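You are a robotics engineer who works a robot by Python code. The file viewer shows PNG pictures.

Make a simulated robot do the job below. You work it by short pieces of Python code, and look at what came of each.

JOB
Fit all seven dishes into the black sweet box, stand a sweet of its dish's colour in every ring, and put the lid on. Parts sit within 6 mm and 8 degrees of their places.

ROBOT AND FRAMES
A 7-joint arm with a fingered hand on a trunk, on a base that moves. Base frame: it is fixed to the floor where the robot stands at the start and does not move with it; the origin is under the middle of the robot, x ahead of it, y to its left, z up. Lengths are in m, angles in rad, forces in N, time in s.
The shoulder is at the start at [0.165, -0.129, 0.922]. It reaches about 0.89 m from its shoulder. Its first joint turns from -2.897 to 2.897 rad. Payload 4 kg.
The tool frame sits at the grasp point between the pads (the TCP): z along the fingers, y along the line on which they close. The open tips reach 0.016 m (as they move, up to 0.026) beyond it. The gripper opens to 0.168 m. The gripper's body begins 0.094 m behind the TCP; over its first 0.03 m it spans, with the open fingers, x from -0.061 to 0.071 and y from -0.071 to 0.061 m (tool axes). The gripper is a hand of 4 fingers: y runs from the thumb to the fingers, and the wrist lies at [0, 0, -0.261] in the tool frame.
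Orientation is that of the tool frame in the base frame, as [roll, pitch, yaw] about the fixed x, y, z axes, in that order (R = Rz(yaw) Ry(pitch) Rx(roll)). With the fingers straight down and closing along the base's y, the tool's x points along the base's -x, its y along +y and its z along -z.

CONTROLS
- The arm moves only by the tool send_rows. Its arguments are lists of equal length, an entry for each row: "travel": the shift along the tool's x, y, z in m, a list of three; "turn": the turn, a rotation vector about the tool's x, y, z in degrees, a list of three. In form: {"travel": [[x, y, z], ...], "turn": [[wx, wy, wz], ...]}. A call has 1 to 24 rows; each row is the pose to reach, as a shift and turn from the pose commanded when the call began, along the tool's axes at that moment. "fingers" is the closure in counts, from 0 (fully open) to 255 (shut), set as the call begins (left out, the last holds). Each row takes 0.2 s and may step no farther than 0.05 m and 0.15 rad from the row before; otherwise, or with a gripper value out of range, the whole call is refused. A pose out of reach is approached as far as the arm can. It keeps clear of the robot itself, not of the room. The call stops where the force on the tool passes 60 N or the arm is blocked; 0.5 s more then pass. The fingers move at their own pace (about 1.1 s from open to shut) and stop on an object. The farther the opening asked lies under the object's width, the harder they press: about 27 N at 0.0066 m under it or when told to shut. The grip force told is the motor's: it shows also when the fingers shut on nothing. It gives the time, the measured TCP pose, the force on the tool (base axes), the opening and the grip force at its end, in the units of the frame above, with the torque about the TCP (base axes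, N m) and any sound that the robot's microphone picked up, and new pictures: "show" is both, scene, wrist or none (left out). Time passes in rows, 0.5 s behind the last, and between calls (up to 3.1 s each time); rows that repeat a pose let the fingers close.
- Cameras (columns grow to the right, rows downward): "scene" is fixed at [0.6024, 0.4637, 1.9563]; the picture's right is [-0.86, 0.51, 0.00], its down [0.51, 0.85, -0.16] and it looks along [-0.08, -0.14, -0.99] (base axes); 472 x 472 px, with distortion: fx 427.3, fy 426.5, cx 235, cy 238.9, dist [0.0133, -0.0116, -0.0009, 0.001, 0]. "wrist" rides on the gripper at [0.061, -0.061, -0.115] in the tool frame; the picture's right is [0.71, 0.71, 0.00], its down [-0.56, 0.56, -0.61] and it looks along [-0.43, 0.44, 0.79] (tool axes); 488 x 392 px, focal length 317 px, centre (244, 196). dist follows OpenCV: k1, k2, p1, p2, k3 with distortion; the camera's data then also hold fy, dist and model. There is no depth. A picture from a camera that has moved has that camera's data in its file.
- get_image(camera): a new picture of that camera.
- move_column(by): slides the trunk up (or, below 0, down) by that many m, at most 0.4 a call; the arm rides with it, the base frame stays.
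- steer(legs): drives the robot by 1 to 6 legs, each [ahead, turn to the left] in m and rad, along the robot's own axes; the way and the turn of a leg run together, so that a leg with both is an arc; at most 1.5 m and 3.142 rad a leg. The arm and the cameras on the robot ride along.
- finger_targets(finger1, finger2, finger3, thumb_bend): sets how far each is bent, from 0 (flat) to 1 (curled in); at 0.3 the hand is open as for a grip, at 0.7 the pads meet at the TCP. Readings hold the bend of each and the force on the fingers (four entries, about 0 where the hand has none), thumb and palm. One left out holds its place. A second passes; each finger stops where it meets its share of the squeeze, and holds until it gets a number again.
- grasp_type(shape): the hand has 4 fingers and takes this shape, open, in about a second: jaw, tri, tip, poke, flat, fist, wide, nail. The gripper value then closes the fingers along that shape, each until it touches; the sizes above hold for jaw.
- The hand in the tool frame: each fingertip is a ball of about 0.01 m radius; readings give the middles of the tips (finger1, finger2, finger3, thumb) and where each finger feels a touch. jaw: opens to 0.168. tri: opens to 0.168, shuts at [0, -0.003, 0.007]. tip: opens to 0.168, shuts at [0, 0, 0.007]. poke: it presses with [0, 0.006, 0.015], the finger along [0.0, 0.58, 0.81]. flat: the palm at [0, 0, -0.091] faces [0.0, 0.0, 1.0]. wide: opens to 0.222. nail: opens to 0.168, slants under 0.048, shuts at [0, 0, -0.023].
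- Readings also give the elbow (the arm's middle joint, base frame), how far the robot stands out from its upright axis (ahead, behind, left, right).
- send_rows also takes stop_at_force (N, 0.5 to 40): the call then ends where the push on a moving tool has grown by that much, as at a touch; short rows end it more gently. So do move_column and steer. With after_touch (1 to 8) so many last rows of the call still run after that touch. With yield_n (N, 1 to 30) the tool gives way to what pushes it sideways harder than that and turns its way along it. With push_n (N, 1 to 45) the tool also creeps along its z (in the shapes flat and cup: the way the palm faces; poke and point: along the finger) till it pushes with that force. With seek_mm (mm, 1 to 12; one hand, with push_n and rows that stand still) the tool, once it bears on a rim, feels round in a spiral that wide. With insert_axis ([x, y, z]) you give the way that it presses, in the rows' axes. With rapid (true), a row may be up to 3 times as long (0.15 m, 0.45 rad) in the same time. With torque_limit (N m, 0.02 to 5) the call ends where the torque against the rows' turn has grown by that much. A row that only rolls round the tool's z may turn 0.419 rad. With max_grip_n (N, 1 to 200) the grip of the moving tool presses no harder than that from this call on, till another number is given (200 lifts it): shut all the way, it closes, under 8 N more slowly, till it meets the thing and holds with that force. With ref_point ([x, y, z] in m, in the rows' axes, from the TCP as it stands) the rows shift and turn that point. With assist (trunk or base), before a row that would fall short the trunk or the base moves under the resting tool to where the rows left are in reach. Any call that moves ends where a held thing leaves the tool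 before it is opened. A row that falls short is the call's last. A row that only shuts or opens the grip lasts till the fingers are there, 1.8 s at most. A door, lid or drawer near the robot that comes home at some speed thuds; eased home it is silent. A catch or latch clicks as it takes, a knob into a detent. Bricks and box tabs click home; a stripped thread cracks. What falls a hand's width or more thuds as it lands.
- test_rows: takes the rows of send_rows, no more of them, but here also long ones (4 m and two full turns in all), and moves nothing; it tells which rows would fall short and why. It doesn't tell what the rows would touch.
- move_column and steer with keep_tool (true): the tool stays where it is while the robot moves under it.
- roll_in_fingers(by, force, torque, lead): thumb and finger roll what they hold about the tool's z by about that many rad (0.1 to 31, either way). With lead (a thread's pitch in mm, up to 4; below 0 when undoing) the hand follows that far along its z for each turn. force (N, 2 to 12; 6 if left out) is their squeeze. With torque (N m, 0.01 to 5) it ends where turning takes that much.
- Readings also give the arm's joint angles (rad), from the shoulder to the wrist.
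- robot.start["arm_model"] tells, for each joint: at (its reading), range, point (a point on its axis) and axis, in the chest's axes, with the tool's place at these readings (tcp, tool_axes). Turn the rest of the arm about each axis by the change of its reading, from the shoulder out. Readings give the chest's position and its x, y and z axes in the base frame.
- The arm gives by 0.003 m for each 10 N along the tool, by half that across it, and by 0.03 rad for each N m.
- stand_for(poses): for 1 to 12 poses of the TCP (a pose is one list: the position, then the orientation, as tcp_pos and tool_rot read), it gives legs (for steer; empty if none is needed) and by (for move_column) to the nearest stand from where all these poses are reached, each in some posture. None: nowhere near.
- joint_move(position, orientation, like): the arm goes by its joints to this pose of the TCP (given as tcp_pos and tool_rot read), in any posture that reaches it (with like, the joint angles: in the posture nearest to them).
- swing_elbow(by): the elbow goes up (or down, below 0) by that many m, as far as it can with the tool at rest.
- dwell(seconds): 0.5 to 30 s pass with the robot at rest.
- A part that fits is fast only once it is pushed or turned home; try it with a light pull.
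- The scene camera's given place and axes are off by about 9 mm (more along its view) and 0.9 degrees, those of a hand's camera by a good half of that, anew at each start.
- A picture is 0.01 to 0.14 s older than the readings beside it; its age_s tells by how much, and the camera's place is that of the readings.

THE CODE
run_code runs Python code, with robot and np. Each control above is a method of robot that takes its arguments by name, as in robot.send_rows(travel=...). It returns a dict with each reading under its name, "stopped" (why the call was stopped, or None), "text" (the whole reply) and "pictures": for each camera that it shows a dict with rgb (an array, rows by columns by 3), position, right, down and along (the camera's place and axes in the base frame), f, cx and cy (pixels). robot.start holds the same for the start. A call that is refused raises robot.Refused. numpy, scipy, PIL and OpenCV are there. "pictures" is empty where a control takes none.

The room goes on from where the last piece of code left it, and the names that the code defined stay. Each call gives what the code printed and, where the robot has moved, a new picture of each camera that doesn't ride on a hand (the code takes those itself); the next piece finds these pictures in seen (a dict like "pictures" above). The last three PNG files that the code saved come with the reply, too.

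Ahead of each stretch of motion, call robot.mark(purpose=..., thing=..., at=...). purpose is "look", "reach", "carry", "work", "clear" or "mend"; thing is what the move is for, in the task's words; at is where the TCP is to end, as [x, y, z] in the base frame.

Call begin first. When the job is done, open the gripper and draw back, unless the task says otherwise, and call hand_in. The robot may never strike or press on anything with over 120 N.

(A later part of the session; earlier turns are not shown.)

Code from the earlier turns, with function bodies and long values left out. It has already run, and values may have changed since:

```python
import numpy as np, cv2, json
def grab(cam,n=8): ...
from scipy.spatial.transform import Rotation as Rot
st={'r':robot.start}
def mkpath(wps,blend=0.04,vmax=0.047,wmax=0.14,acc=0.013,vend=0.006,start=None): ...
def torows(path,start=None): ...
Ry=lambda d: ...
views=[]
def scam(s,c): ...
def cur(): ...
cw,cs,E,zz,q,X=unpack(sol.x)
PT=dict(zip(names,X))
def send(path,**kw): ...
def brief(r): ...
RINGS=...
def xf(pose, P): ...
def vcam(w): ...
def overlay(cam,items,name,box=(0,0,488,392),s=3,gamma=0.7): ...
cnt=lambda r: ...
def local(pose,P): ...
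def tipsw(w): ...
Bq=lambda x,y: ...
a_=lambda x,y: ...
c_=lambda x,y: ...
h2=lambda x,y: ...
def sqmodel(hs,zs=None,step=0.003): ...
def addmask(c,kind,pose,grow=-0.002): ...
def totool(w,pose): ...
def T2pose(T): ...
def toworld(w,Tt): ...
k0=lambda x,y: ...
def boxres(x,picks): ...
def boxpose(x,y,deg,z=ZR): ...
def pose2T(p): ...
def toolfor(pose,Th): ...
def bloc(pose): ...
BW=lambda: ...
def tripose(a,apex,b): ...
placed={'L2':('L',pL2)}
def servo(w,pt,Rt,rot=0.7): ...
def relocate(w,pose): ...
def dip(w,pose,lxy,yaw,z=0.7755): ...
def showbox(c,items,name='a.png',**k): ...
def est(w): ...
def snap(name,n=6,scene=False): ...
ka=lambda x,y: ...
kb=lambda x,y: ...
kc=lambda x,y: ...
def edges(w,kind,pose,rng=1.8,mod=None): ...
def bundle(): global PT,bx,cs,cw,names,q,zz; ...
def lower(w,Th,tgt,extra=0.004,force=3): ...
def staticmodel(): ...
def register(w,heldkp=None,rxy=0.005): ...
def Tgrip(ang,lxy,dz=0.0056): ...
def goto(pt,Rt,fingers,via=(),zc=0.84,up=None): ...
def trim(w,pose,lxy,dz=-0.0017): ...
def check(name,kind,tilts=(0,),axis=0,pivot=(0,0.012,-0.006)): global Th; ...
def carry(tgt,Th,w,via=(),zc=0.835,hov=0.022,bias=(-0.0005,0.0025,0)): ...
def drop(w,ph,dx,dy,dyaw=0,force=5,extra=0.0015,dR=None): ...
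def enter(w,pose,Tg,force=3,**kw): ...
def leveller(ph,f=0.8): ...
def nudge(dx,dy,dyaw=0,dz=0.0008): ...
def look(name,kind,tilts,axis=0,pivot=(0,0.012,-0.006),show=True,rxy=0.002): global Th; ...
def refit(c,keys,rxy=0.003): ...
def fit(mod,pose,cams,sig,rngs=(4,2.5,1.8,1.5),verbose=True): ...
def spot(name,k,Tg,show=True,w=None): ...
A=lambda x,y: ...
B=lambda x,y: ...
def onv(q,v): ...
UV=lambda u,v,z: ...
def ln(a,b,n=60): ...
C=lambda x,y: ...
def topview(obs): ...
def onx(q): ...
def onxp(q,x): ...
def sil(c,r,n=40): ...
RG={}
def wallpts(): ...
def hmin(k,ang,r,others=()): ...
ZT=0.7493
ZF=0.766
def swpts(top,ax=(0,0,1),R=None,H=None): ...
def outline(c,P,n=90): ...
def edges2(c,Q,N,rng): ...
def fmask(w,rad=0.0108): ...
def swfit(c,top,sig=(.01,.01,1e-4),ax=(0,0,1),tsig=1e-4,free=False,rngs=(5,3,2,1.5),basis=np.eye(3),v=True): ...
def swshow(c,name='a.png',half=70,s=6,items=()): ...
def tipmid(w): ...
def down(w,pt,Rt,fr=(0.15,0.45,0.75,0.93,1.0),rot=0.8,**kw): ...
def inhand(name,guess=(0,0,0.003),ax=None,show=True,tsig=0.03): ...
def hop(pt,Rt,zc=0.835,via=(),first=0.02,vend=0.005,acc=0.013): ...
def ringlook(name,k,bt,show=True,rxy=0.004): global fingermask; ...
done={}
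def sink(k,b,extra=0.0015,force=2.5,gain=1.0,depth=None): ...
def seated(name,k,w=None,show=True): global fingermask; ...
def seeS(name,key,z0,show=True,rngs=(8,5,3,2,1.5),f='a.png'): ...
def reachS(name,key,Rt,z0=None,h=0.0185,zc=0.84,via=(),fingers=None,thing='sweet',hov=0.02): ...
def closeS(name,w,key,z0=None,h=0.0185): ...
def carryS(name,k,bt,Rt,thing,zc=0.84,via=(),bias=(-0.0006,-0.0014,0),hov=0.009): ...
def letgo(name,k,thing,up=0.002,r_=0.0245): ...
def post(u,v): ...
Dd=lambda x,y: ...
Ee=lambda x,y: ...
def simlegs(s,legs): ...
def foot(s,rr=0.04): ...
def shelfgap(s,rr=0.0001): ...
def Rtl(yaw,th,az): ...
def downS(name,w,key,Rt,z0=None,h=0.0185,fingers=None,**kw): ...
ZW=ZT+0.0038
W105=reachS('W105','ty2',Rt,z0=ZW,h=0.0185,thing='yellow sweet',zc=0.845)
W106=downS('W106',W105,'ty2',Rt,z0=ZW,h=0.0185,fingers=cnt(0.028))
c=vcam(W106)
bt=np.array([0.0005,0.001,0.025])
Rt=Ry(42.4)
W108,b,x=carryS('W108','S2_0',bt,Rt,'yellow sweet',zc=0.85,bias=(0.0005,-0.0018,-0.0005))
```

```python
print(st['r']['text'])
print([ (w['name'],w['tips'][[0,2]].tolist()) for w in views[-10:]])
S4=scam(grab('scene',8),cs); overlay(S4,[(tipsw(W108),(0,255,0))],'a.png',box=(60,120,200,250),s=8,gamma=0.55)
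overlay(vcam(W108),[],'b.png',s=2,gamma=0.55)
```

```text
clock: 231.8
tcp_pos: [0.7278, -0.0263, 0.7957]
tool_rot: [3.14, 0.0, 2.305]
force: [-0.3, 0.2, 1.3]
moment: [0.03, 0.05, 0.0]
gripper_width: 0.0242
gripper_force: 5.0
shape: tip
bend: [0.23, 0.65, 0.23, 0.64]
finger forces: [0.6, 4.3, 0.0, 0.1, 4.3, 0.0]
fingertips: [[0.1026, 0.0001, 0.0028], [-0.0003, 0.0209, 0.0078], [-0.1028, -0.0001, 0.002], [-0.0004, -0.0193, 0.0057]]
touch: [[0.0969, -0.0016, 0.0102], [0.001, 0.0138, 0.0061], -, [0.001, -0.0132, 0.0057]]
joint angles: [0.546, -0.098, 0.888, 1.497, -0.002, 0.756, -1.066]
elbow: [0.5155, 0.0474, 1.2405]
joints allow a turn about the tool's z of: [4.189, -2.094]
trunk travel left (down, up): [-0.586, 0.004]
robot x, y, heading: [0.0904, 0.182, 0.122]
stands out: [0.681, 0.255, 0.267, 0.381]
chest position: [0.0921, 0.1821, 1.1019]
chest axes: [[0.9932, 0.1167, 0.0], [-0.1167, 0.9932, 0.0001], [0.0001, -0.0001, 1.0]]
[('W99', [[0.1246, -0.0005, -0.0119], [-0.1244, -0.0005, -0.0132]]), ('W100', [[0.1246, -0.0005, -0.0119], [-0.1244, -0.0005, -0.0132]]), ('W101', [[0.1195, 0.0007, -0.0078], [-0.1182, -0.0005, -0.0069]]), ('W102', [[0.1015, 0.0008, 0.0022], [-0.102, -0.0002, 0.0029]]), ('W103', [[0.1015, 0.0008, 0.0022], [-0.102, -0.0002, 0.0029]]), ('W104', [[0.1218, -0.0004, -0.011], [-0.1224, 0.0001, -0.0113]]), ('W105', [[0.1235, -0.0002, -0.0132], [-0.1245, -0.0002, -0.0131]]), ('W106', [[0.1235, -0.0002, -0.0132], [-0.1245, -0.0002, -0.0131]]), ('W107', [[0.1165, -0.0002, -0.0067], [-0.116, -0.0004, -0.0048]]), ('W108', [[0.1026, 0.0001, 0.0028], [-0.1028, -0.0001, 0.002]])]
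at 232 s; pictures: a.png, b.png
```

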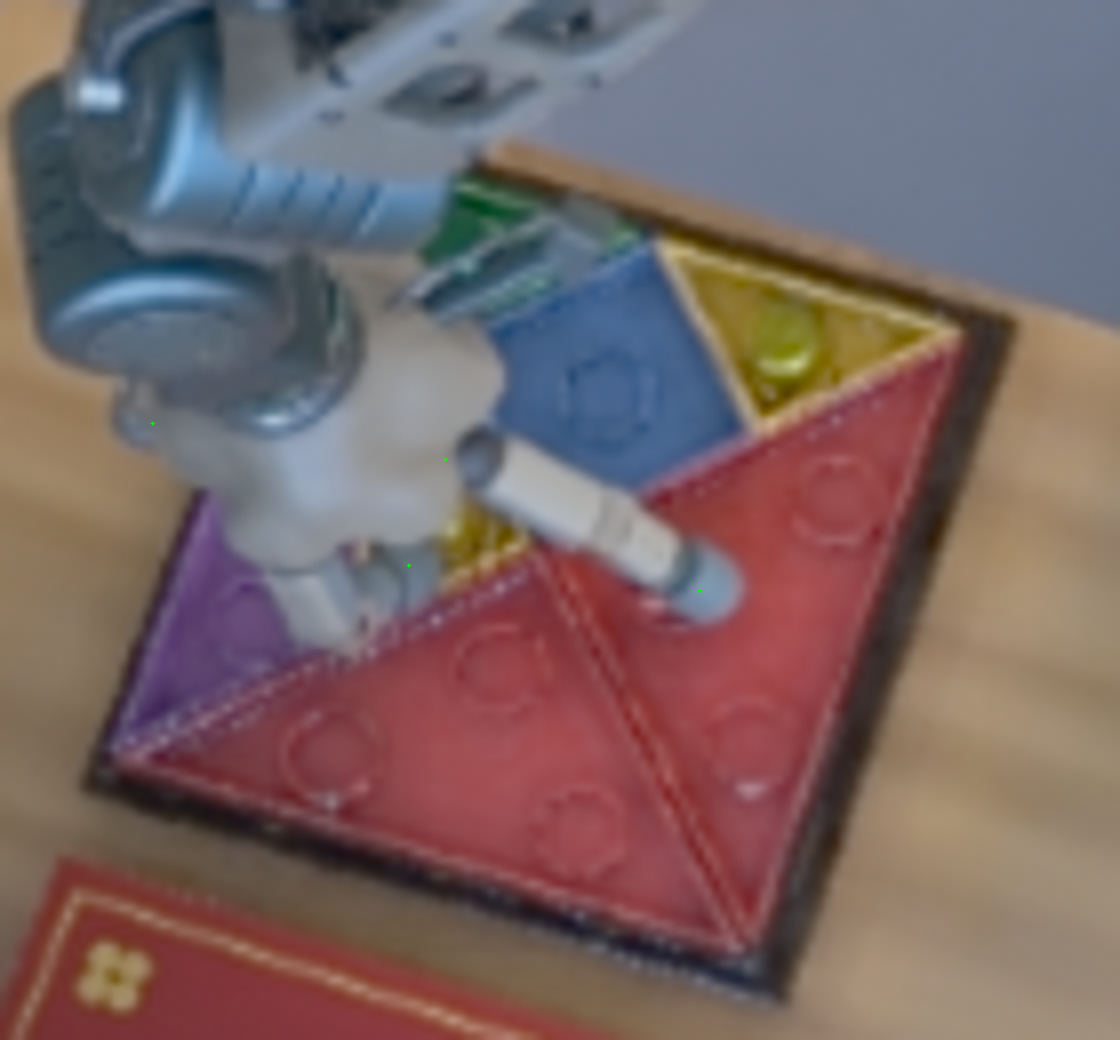

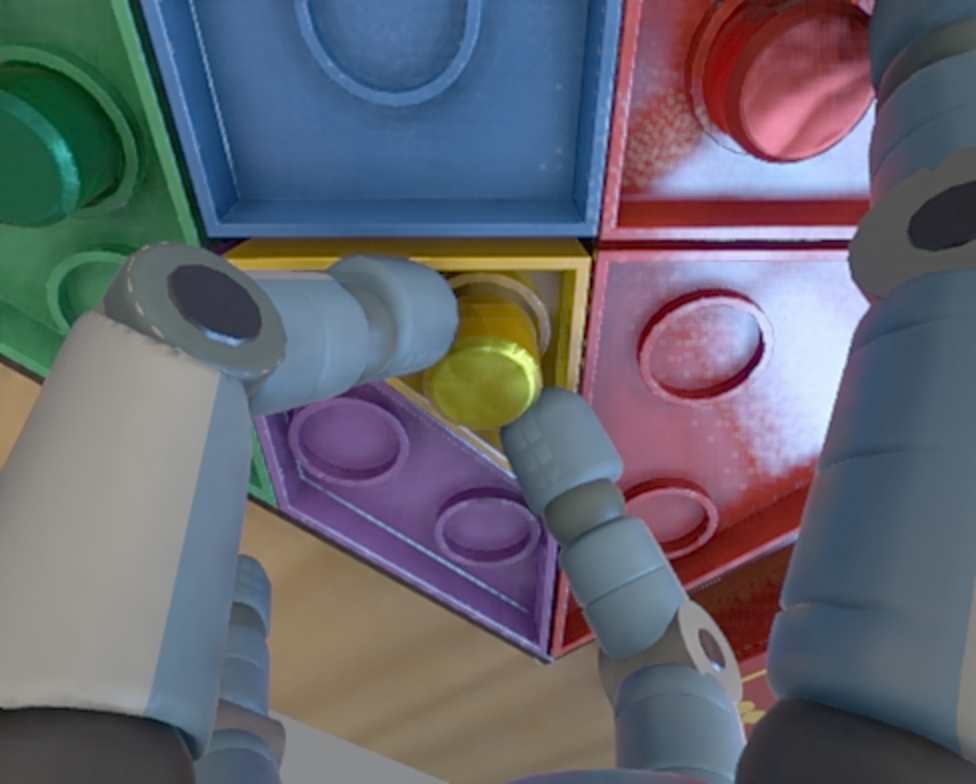

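```python
print([ (w['name'],w['tips'][0].tolist()) for w in views[-24:-10]])
p,R=cur(); d=np.array([-0.0022,-0.0001,0])
r=send([(p+[0,0,0.0018]+d*0.3,R),(p+[0,0,0.0022]+d,R)])
W109,b,x=ringlook('W109','S2_0',bt)
```

```text
[('W85', [0.1177, -0.0006, -0.007]), ('W86', [0.1238, 0.0007, -0.0128]), ('W87', [0.1238, 0.0007, -0.0128]), ('W88', [0.1228, -0.0006, -0.0118]), ('W89', [0.1019, 0.0003, 0.0027]), ('W90', [0.1019, 0.0003, 0.0027]), ('W91', [0.1232, -0.0004, -0.0119]), ('W92', [0.1239, 0.0007, -0.0121]), ('W93', [0.1239, 0.0007, -0.0121]), ('W94', [0.1173, 0.0005, -0.0072]), ('W95', [0.1025, 0.0011, 0.0027]), ('W96', [0.1025, 0.0011, 0.0027]), ('W97', [0.1025, 0.0011, 0.0027]), ('W98', [0.1246, -0.0005, -0.0119])]
t 232.5 stop  | tcp [0.7224, -0.0252, 0.7983] yaw 42.24 z [0.0033 0.0003] F [-0.2, 0.5, 0.3] w 0.0242 g 5.3 ff [0.1, 4.3, 0.0, 0.0, 4.3]
   touch [None, [0.0003, 0.0138, 0.006], None, [0.0012, -0.0124, 0.0062]]
W109 [ 0.7226 -0.0248  0.7978] minus cmd [-0.0001  0.0013 -0.0039]
register [0.6 0.2 0.  1.2 1.6 3.2] 1144
ring vs model [ 0.5 -0.3] | ring - sweet [1.2 0.4] bottom over floor 6.8
at 233 s; pictures: scene, a.png
```

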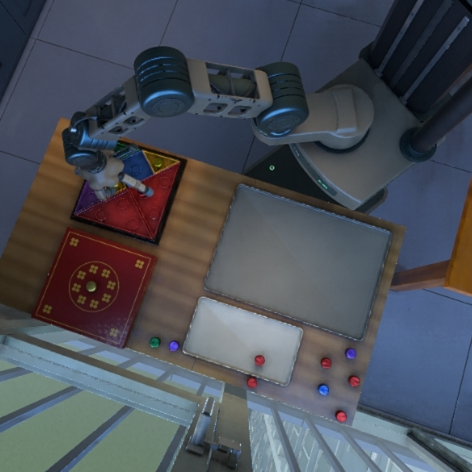

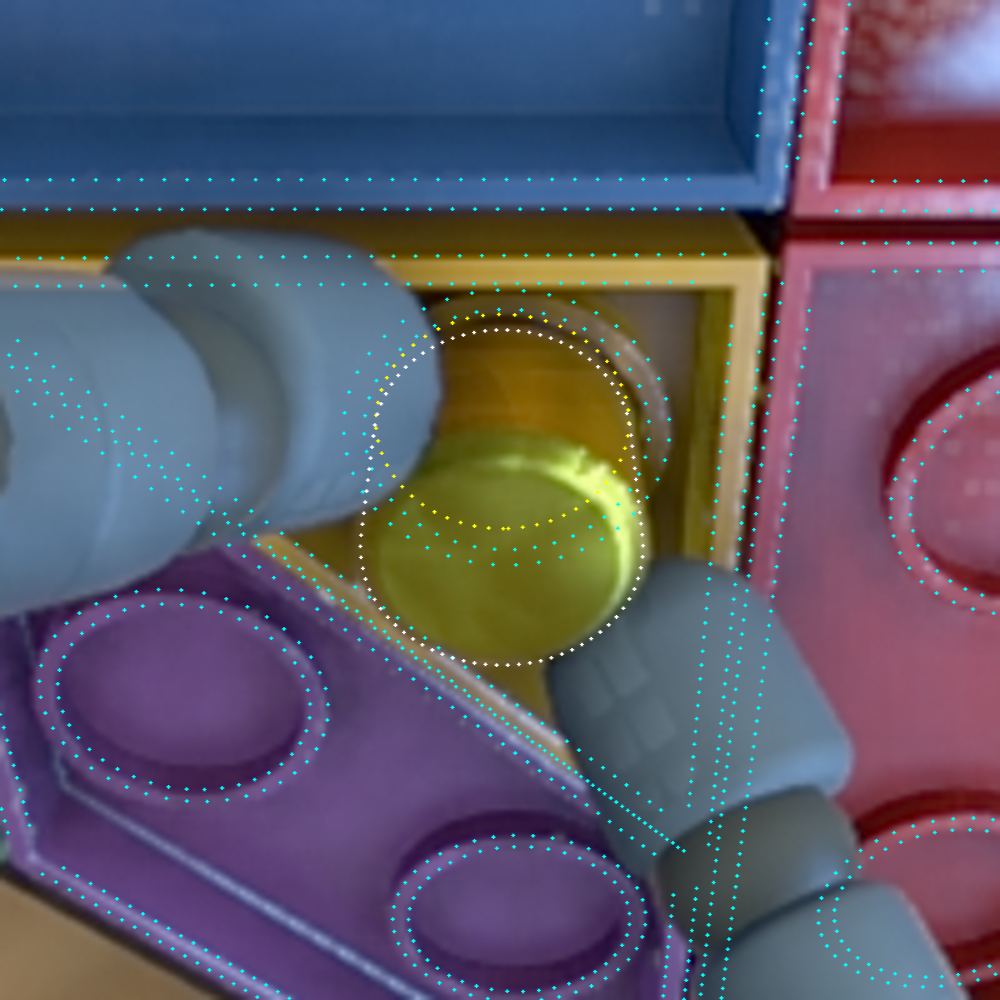

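```python
p,R=cur(); d=np.array([0.0013,0.0002,-0.0008])
r=send([(p+d,R)])
r=robot.finger_targets(finger1=0.08,finger3=0.08); st['r']=r; brief(r); print(r['fingertips'],r['bend'],r['shape'])
W110,b,x=ringlook('W110','S2_0',bt)
```

```text
t 232.8 stop  | tcp [0.7224, -0.0253, 0.7983] yaw 42.24 z [0.0033 0.0003] F [0.6, -0.1, -0.8] w 0.0242 g 5.2 ff [0.0, 4.3, 0.0, 0.0, 4.3]
   touch [None, [0.0012, 0.0142, 0.0062], None, [0.0004, -0.0124, 0.0051]]
t 233.7 stop  | tcp [0.7225, -0.0252, 0.7983] yaw 42.24 z [0.0033 0.0003] F [0.6, -0.7, 0.7] w 0.0941 g 4.3 ff [0.1, 4.3, 0.1, 0.1, 4.4]
   mean force [-0.21, 0.01, -0.31]
   touch [None, [0.0008, 0.0138, 0.0057], None, [0.0009, -0.0133, 0.0051]]
[[0.1066, -0.0001, -0.0003], [-0.0003, 0.0209, 0.0078], [-0.1091, -0.0002, -0.001], [-0.0004, -0.0193, 0.0057]] [0.19, 0.65, 0.18, 0.64] fingers
W110 [ 0.7227 -0.0248  0.7978] minus cmd [-0.0014  0.0011 -0.0031]
register [0.5 0.3 0.1 1.2 1.8 3.1] 1132
ring vs model [ 0.5 -0.3] | ring - sweet [1.2 0.3] bottom over floor 6.9
at 234 s; pictures: scene, a.png
```

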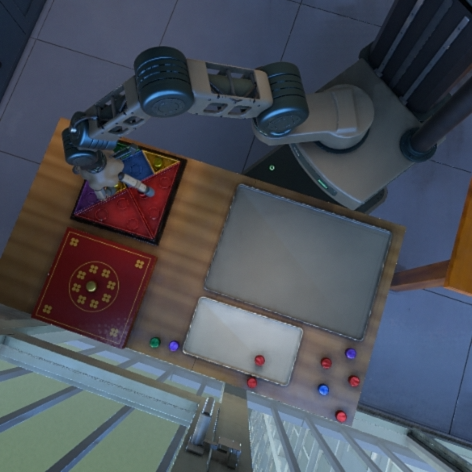

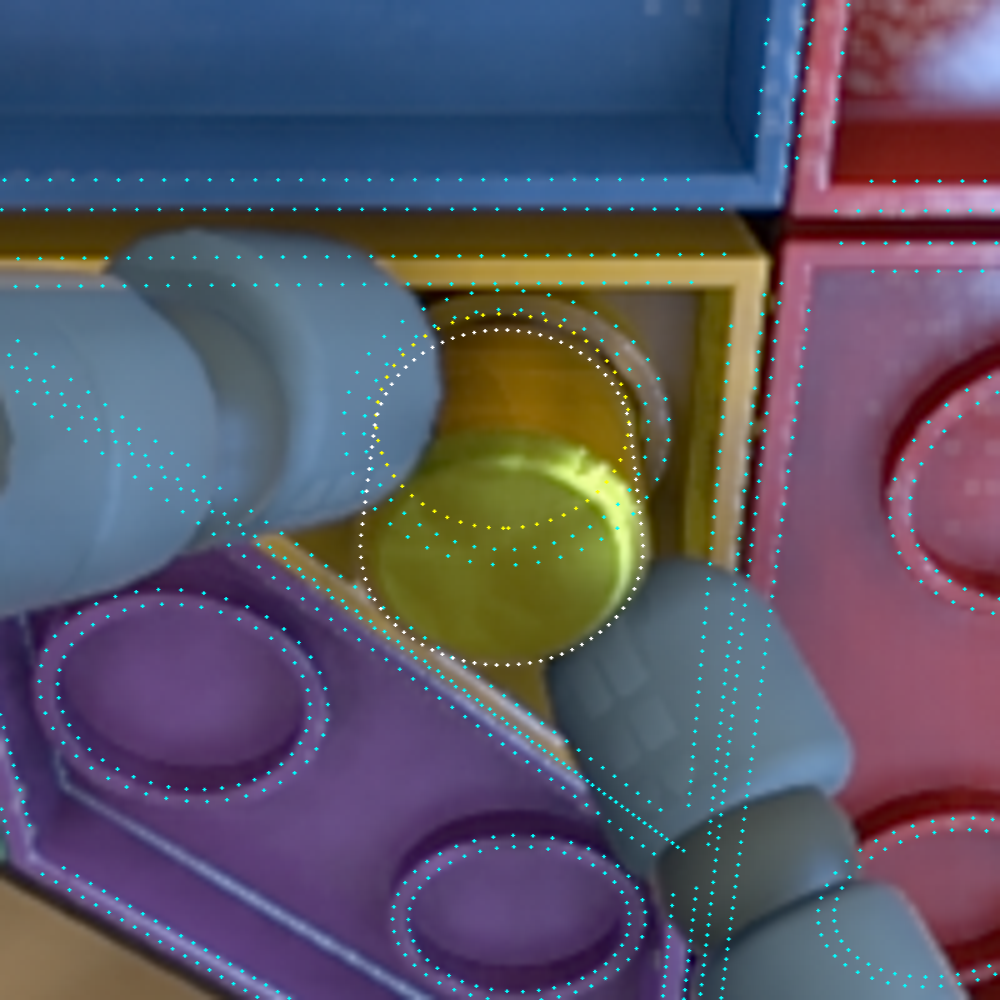

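```python
r=sink('S2_0',b,gain=0.4,extra=0.0,force=2.0,depth=0.0062)
print(r['fingertips'])
W111,b,x=ringlook('W111','S2_0',bt)
```

```text
t 234.9 stop  | tcp [0.7241, -0.0246, 0.7935] yaw 42.18 z [ 0.0025 -0.0004] F [1.5, -0.7, 0.9] w 0.0941 g 4.8 ff [0.0, 5.4, 0.0, 0.0, 4.8]
   touch [None, [0.0023, 0.0155, 0.0076], None, [0.0008, -0.0127, 0.0059]]
[[0.1066, -0.0001, -0.0003], [0.0009, 0.0205, 0.0057], [-0.1105, -0.0002, -0.0023], [-0.0004, -0.0193, 0.0057]]
W111 [ 0.724  -0.0236  0.7935] minus cmd [-0.0005  0.0021 -0.0012]
register [ 0.9  0.4 -0.4  0.7  0.8  3.8] 1118
ring vs model [ 0.7 -1.5] | ring - sweet [-0.5 -1. ] bottom over floor 2.0
at 235 s; pictures: scene, a.png
```

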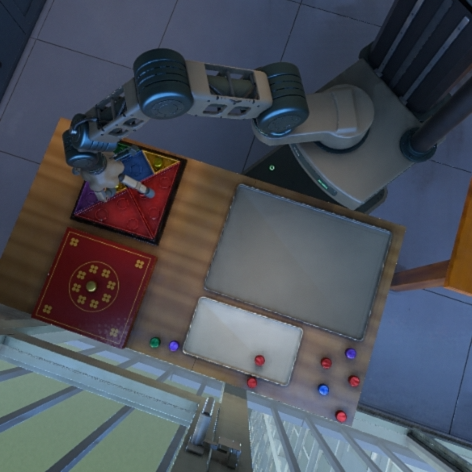

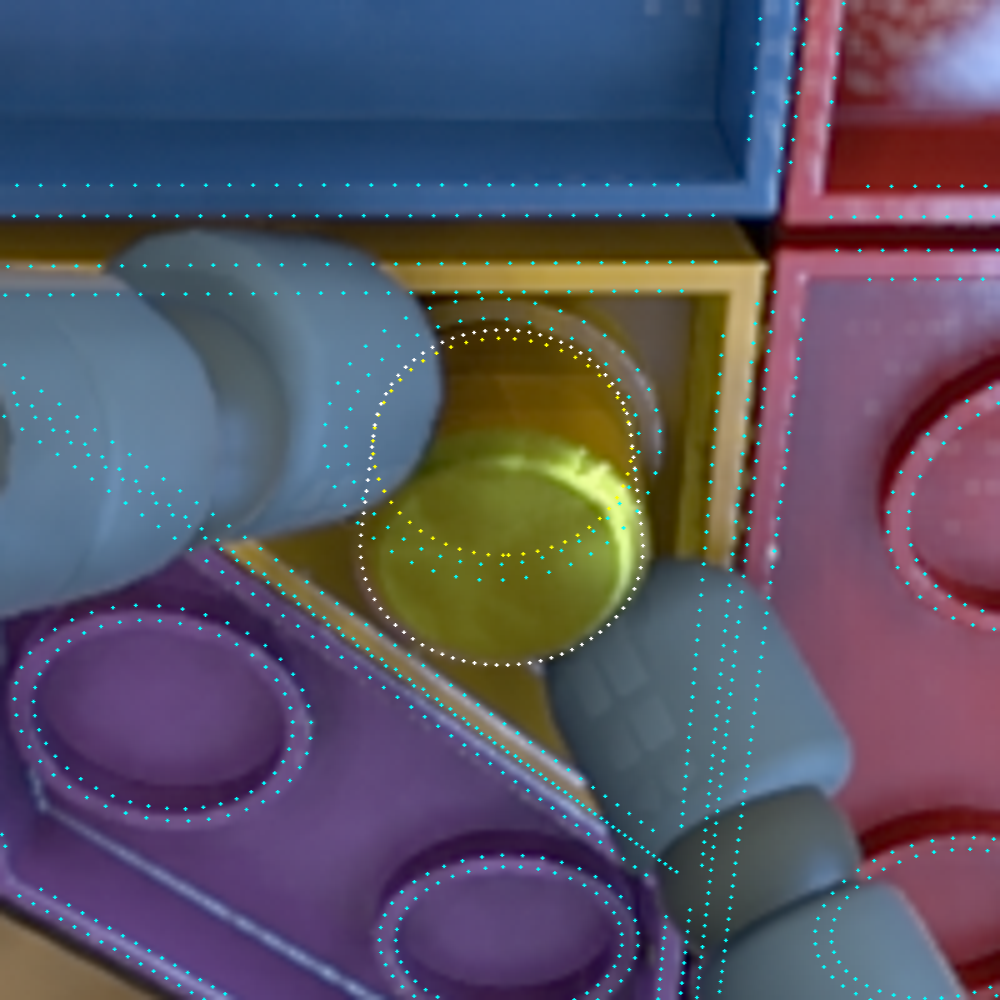

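```python
p,R=cur(); robot.mark(purpose='clear',thing='yellow sweet',at=(p+[0,0,0.03]).tolist())
r=robot.finger_targets(finger2=0.63,thumb_bend=0.625); st['r']=r; brief(r); print(r['fingertips'],r['bend'],r['shape'])
W112=seated('W112','S2_0'); done['S2_0']=RG['S2_0']
```

```text
t 236.2 stop  | tcp [0.7251, -0.0235, 0.7924] yaw 42.18 z [ 0.0038 -0.0033] F [0.7, 0.0, 2.6] w 0.1025 g 1.5 ff [0.1, 0.9, 0.0, 0.1, 2.4]
   mean force [0.81, -0.38, 1.05]
   touch [None, [0.0069, 0.0247, 0.0157], None, [0.0051, -0.0249, 0.0162]]
[[0.1136, 0.0004, -0.0047], [-0.0005, 0.0227, 0.0063], [-0.1185, 0.0001, -0.0088], [-0.0001, -0.0252, 0.0059]] [0.14, 0.64, 0.1, 0.62] fingers
W112 [ 0.7251 -0.0227  0.7926] minus cmd [ 0.0006  0.003  -0.0021]
register [ 0.1 -0.1  0.9  1.1  2.1  3.5] 1123
sweet [ 0.7232 -0.0227  0.7878] shift [-1.6  0.4 -0.2] tilt [ 0. -0.] R,H  n 59 med 0.29
at 236 s; pictures: scene, a.png
```

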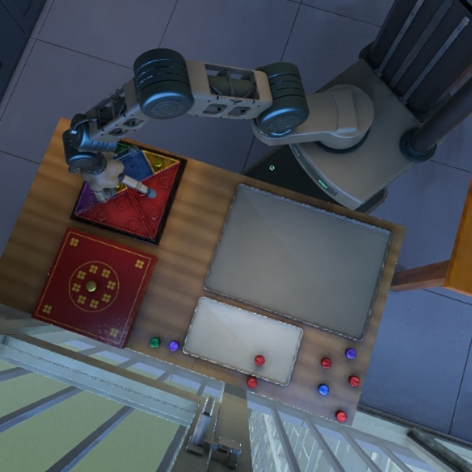

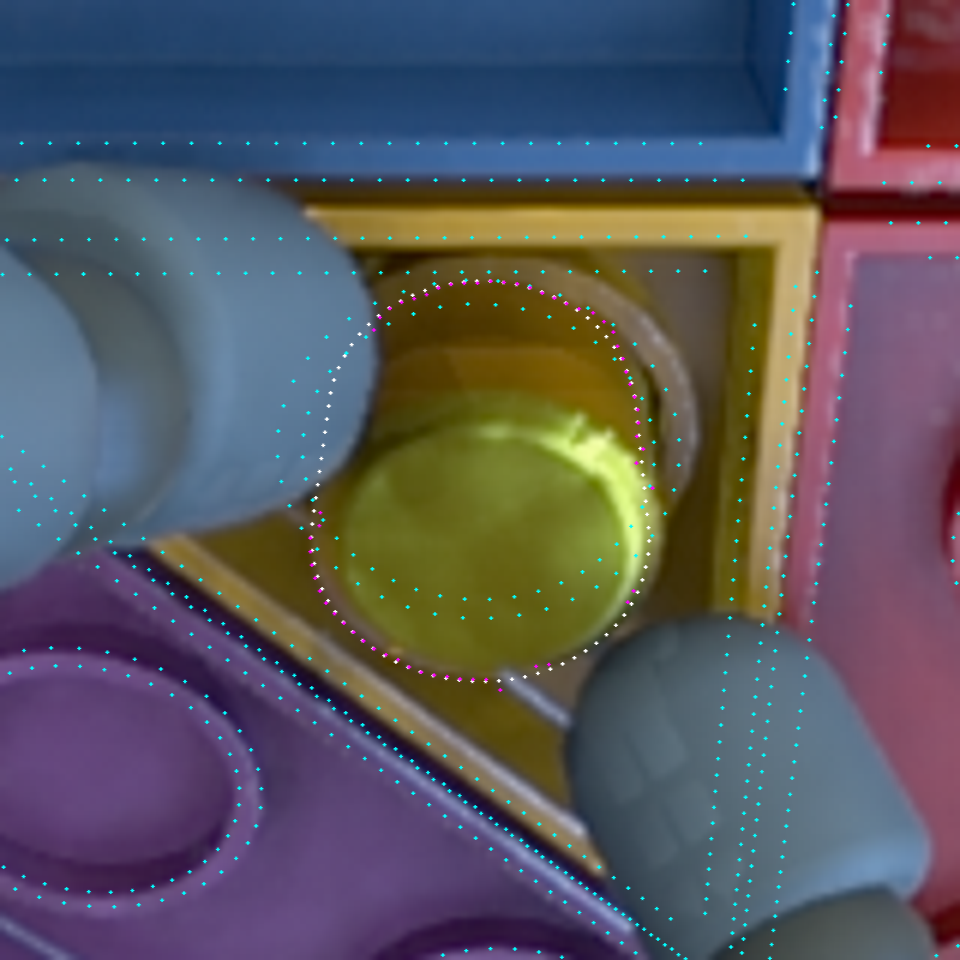

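```python
c=vcam(W112); refit(c,['S2'],rxy=0.003)
def upRG():
    for k,(kd,p_) in placed.items():
        for i,q in enumerate(RINGS[kd]): RG[k+'_%d'%i]=xf(p_,[q])[0]
    for k in done: done[k]=RG[k]
placed['S1']=('S',boxpose(-0.0596,-0.1205,0)); upRG()
Rt=Ry(42.5)
W113=reachS('W113','tr2',Rt,z0=ZW,h=0.018,thing='red sweet',zc=0.845,fingers=cnt(0.027),hov=0.023)
print(st['r']['shape'],st['r']['fingertips'],st['r']['joint angles'])
overlay(vcam(W113),[],'b.png',s=2)
```

```text
fit [ 0.7397 -0.0403  0.7782] yaw 42.55 tilt [] n 143 med 0.23
S2 [58.7  1.   2.9 90.1]
19 rows every row is in reach
fingerti
t 240.5 stop  | tcp [0.6208, 0.6028, 0.798] yaw 42.58 z [-0.0018 -0.0003] F [-0.1, -0.6, -0.1] w 0.035 g 0.1 ff [0.0, 0.0, 0.1, 0.0, 0.1]
W113 [0.6213 0.6041 0.7985] minus cmd [-0.0001  0.0005 -0.0026]
sweet [0.6224 0.6041 0.7751] shift [ 1.1  0.5 -0. ] tilt [-0. -0.] R,H  n 77 med 0.33
in tool [-0.0008  0.0008  0.0234]
tip [[0.124, -0.0002, -0.013], [-0.0003, 0.0254, 0.0067], [-0.1245, 0.0, -0.012], [-0.0004, -0.0265, 0.0059]] [-0.356, -0.335, 0.934, 1.386, -0.002, 0.824, 0.068]
at 240 s; pictures: scene, a.png, b.png
```

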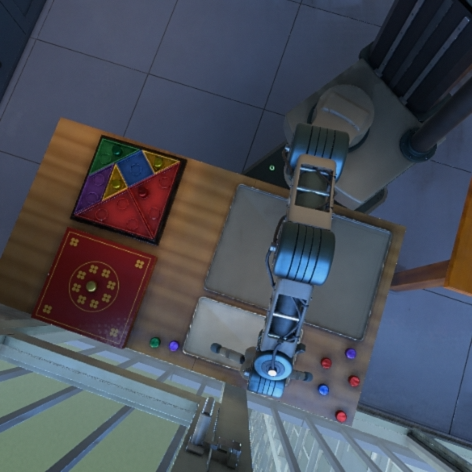

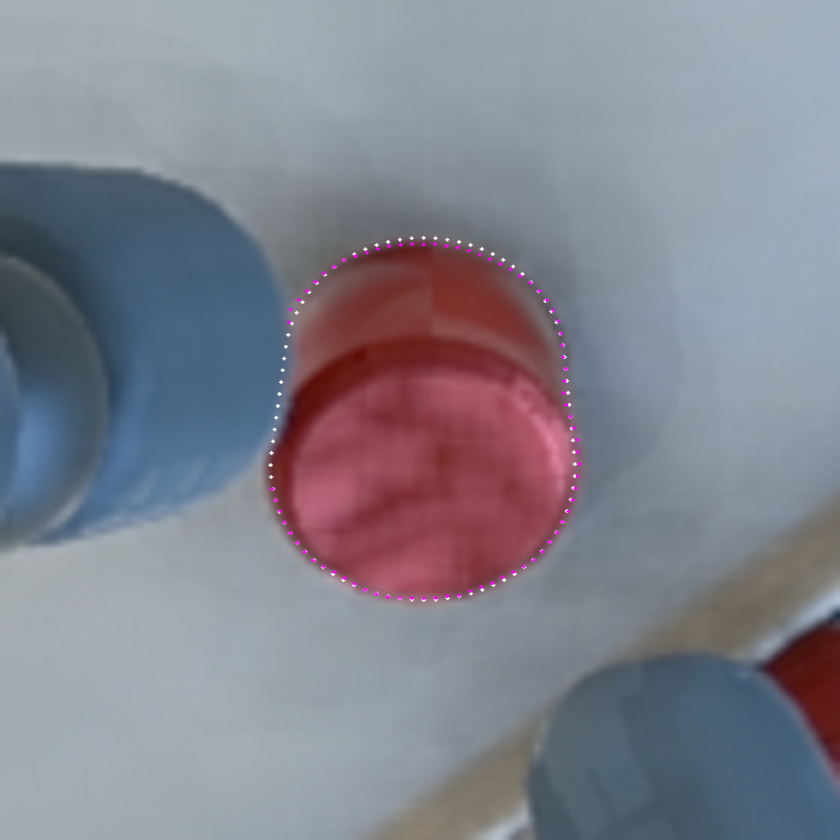

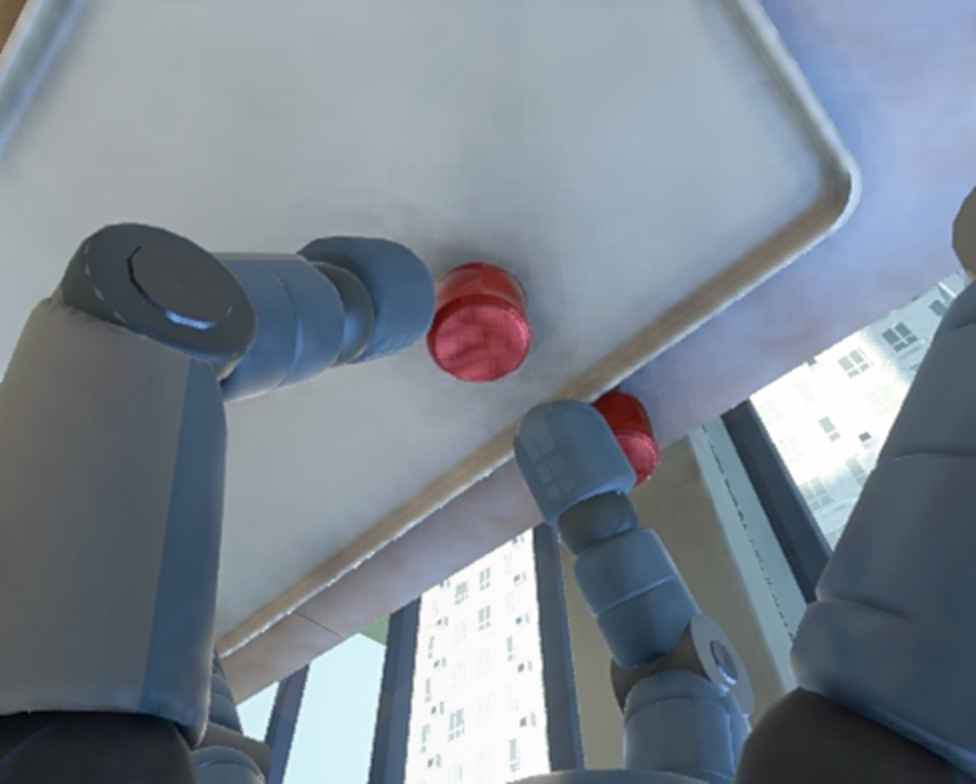

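```python
def closeS(name,w,key,z0=None,h=0.0185,fingers=cnt(0.018),rows=4):
    z0=z0 or ZT; p,R=cur(); d=np.r_[PT[key][:2],z0+h]-(w['tp']+w['tR']@np.r_[tipmid(w)[:2],0.007]); print('trim',(d*1000).round(1)); assert abs(d).max()<0.005
    d[:2]*=0.8; r=send([(p+d,R)]*rows,fingers=fingers,max_grip_n=5); print('idle',r['fingertips'][0],r['fingertips'][2])
    return inhand(name)
W114=downS('W114',W113,'tr2',Rt,z0=ZW,h=0.0175)
W115,tt,at=closeS('W115',W114,'tr2',z0=ZW,h=0.0175)
```

```text
t 241.9 stop  | tcp [0.6204, 0.6037, 0.779] yaw 42.58 z [-0.0018 -0.0003] F [-0.5, 0.4, -0.3] w 0.035 g 0.1 ff [0.0, 0.1, 0.0, 0.0, 0.0]
W114 [0.6208 0.6049 0.7786] minus cmd [-0.0016  0.0013 -0.0016]
sweet [0.6215 0.6047 0.7751] shift [-0.8  0.6 -0. ] tilt [ 0. -0.] R,H  n 74 med 0.37
in tool [-0.0006  0.0004  0.0036]
trim [ 0.9  0.5 -1. ]
t 243.1 stop  | tcp [0.6218, 0.6047, 0.7776] yaw 42.58 z [-0.0018 -0.0003] F [-0.7, 0.1, -0.1] w 0.0256 g 4.7 ff [0.0, 4.1, 0.0, 0.1, 4.2]
   mean force [0.24, 0.14, 0.17]
   touch [None, [-0.0014, 0.0141, 0.0056], None, [-0.0011, -0.0132, 0.0062]]
idle [0.1168, 0.0, -0.0071] [-0.1169, 0.0005, -0.0066]
W115 [0.6218 0.6058 0.7775] minus cmd [-0.0014  0.0019 -0.0017]
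sweet [0.624  0.6047 0.7746] shift [-2.3  0.3 -0.1] tilt [-1.8  1.1] R,H  n 57 med 0.24
top in tool [-0.0023  0.0009  0.0029] bottom [-0.0019  0.0016  0.0249] tips [[0.0, 0.0208, 0.006], [-0.0004, -0.0195, 0.0062]]
at 243 s; pictures: scene, a.png
```

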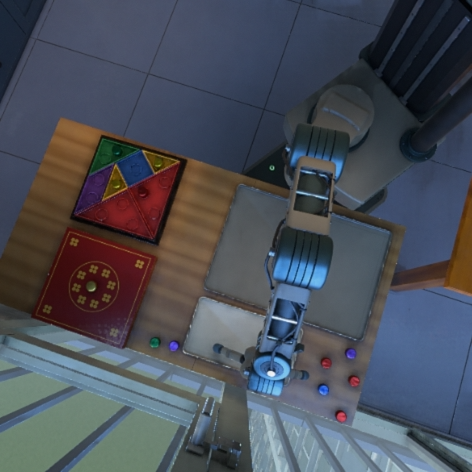

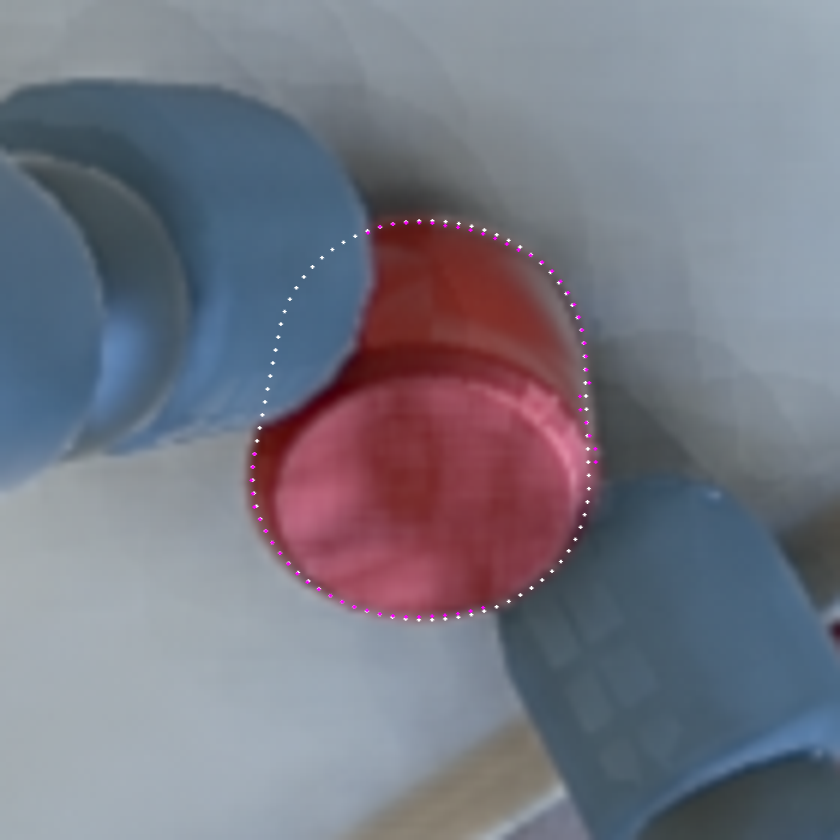

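```python
bt=np.array([-0.0018,0.0008,0.0247]); Rt=Ry(42.4)
W116,b,x=carryS('W116','L2_0',bt,Rt,'red sweet',zc=0.85,bias=(-0.0005,-0.0015,0.002),hov=0.0095,via=[(0.66,0.33)])
```

```text
18 rows every row is in reach
fingerti
t 247.2 stop  | tcp [0.7312, 0.035, 0.8002] yaw 42.30 z [ 0.0018 -0.0011] F [-0.1, 0.3, -0.8] w 0.0251 g 4.6 ff [0.1, 4.2, 0.0, 0.1, 4.3]
   touch [None, [-0.0009, 0.0144, 0.0056], None, [-0.0009, -0.0129, 0.0065]]
W116 [0.7312 0.0356 0.7999] minus cmd [-0.0012  0.0021 -0.0023]
register [ 0.2 -0.   0.7  0.2  0.7  2.6] 1171
ring vs model [-0.3  0.2] | ring - sweet [ 1.5 -0.5] bottom over floor 9.8
at 247 s; pictures: scene, a.png
```

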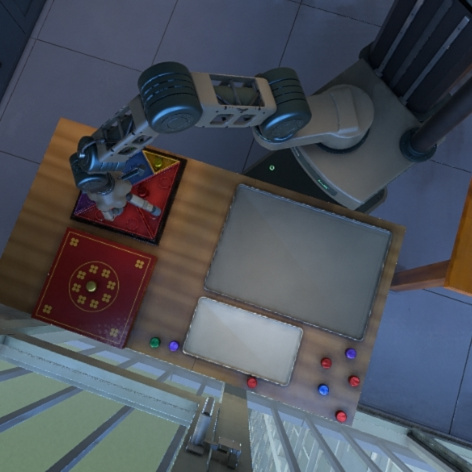

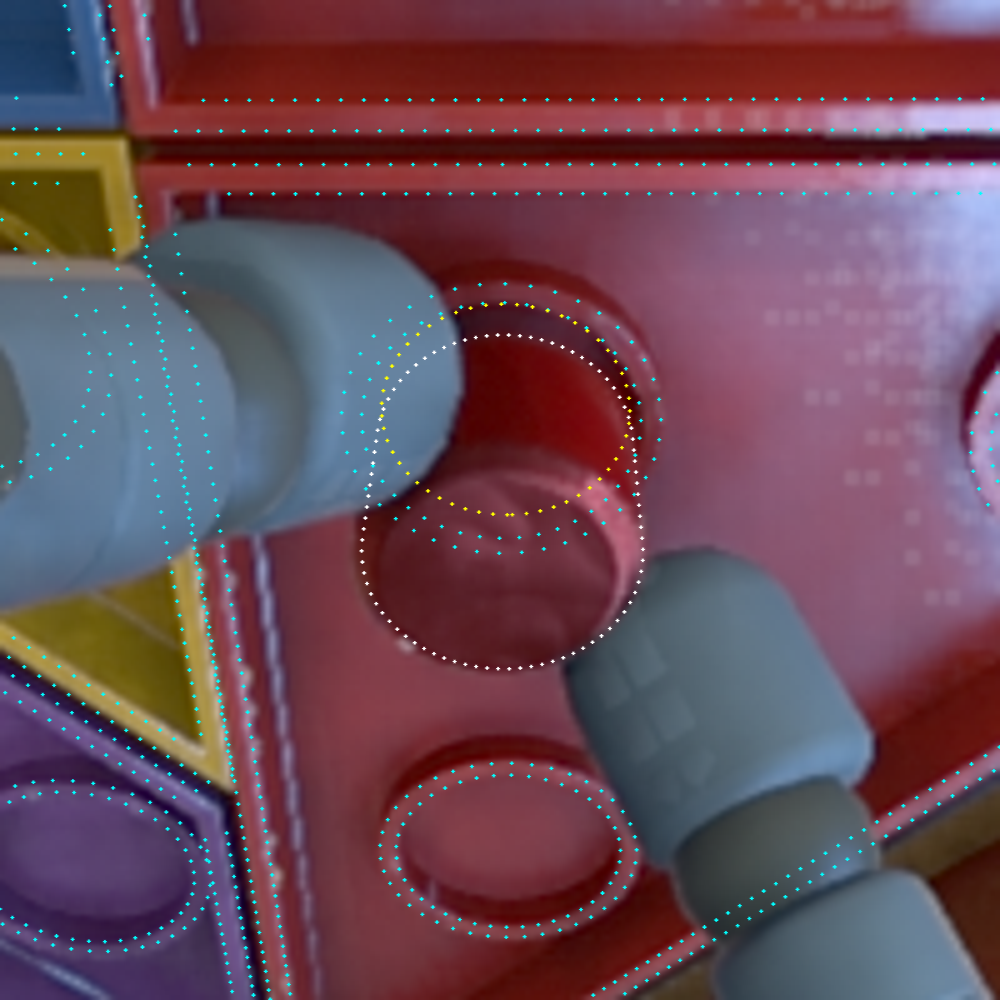

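```python
r=sink('L2_0',b,gain=0.8,extra=0.001)
W117,b,x=ringlook('W117','L2_0',bt)
if b[2]-ZF<0.0015 and np.linalg.norm(RG['L2_0'][:2]-b[:2])<0.002:
    W118=letgo('W118','L2_0','red sweet',up=0.0005,r_=0.026)
```

```text
t 248.5 stop  | tcp [0.7332, 0.0341, 0.7891] yaw 42.30 z [ 0.0018 -0.0011] F [-0.2, 0.0, 0.4] w 0.0251 g 4.9 ff [0.0, 4.3, 0.1, 0.1, 4.2]
   touch [None, [-0.0014, 0.0141, 0.0057], None, [-0.0008, -0.0133, 0.0062]]
W117 [0.7334 0.0349 0.7898] minus cmd [-0.0001  0.0018 -0.0016]
register [-0.3  0.8  0.4  0.   0.9  2.3] 1055
ring vs model [-0.1  0.3] | ring - sweet [-0.4 -0.6] bottom over floor -0.5
t 250.0 stop  | tcp [0.7331, 0.034, 0.7893] yaw 42.30 z [ 0.0018 -0.0011] F [0.0, -0.1, 0.4] w 0.0332 g 0.0 ff [0.0, 0.0, 0.1, 0.1, 0.0]
W118 [0.7334 0.0348 0.79  ] minus cmd [-0.0002  0.0017 -0.0019]
register [-0.3  0.7  0.4  0.4  1.   2.4] 1104
sweet [0.7344 0.0346 0.7877] shift [-0.2  0.4 -0.3] tilt [-0. -0.] R,H  n 63 med 0.35
at 250 s; pictures: scene, a.png
```

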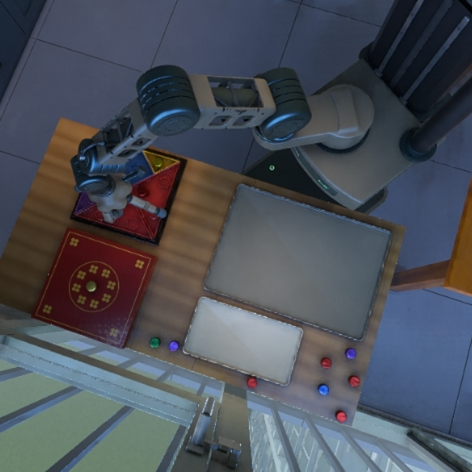

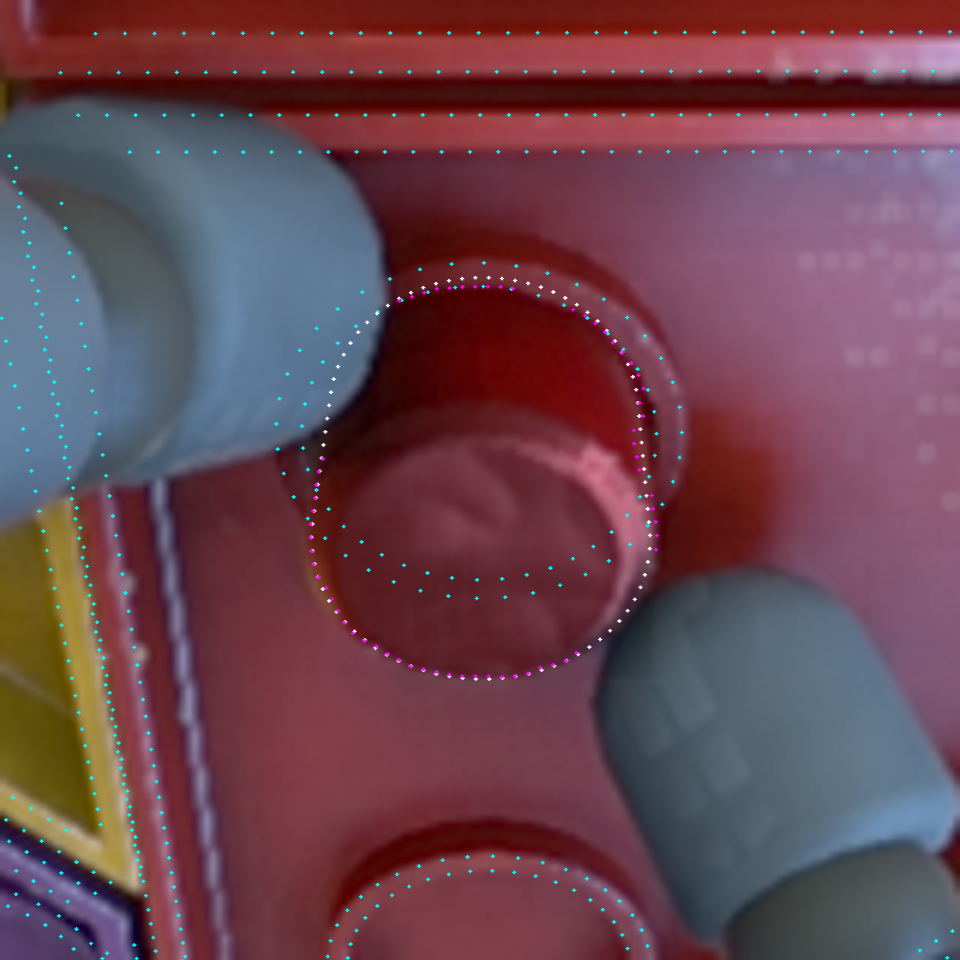

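```python
def hop(pt,Rt,zc=0.835,via=(),vend=0.005):
    p,R=cur(); d=pt[:2]-p[:2]; dn=d/np.linalg.norm(d)
    pts=[np.r_[p[:2]+dn*0.004,zc]]+[np.r_[v,zc] for v in via]+[np.r_[pt[:2]-dn*0.003,zc]]
    rv=Rot.from_matrix(Rt@R.T).as_rotvec(); L=np.r_[0,np.cumsum([np.linalg.norm(pts[i+1]-pts[i]) for i in range(len(pts)-1)])]
    wps=[(q_,Rot.from_rotvec(rv*l/L[-1]).as_matrix()@R) for q_,l in zip(pts,L)]+[(pt,Rt)]
    for acc,vm,ve in ((0.013,0.048,vend),(0.016,0.0495,vend+0.002),(0.02,0.0497,vend+0.004),(0.025,0.0499,vend+0.006)):
        path=mkpath(wps,blend=[min(0.035,(zc-p[2])*0.5)]+[0.12]*len(via)+[min(0.035,(zc-pt[2])*0.6)],acc=acc,vend=ve,vmax=vm)
        if len(path)<=24: break
    t=robot.test_rows(**torows(path))['text']; print(len(path),'rows',t[:22]); assert t.startswith('every'),t; return path
Rt=Ry(0)
W119=reachS('W119','sp2',Rt,h=0.018,thing='purple sweet',zc=0.84,fingers=cnt(0.028),hov=0.024)
overlay(vcam(W119),[],'b.png',s=2)
```

```text
21 rows every row is in reach

t 254.6 stop  | tcp [0.402, 0.7148, 0.7947] yaw -0.10 z [ 0.0036 -0.002 ] F [0.0, -0.8, -0.1] w 0.0379 g 0.1 ff [0.0, 0.1, 0.0, 0.0, 0.0]
W119 [0.4026 0.7159 0.7951] minus cmd [ 0.001   0.0029 -0.0032]
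sweet [0.4029 0.7134 0.7713] shift [ 1.3  0.5 -0. ] tilt [-0. -0.] R,H  n 76 med 0.25
in tool [-0.0024  0.0002  0.0239]
at 255 s; pictures: scene, a.png, b.png
```

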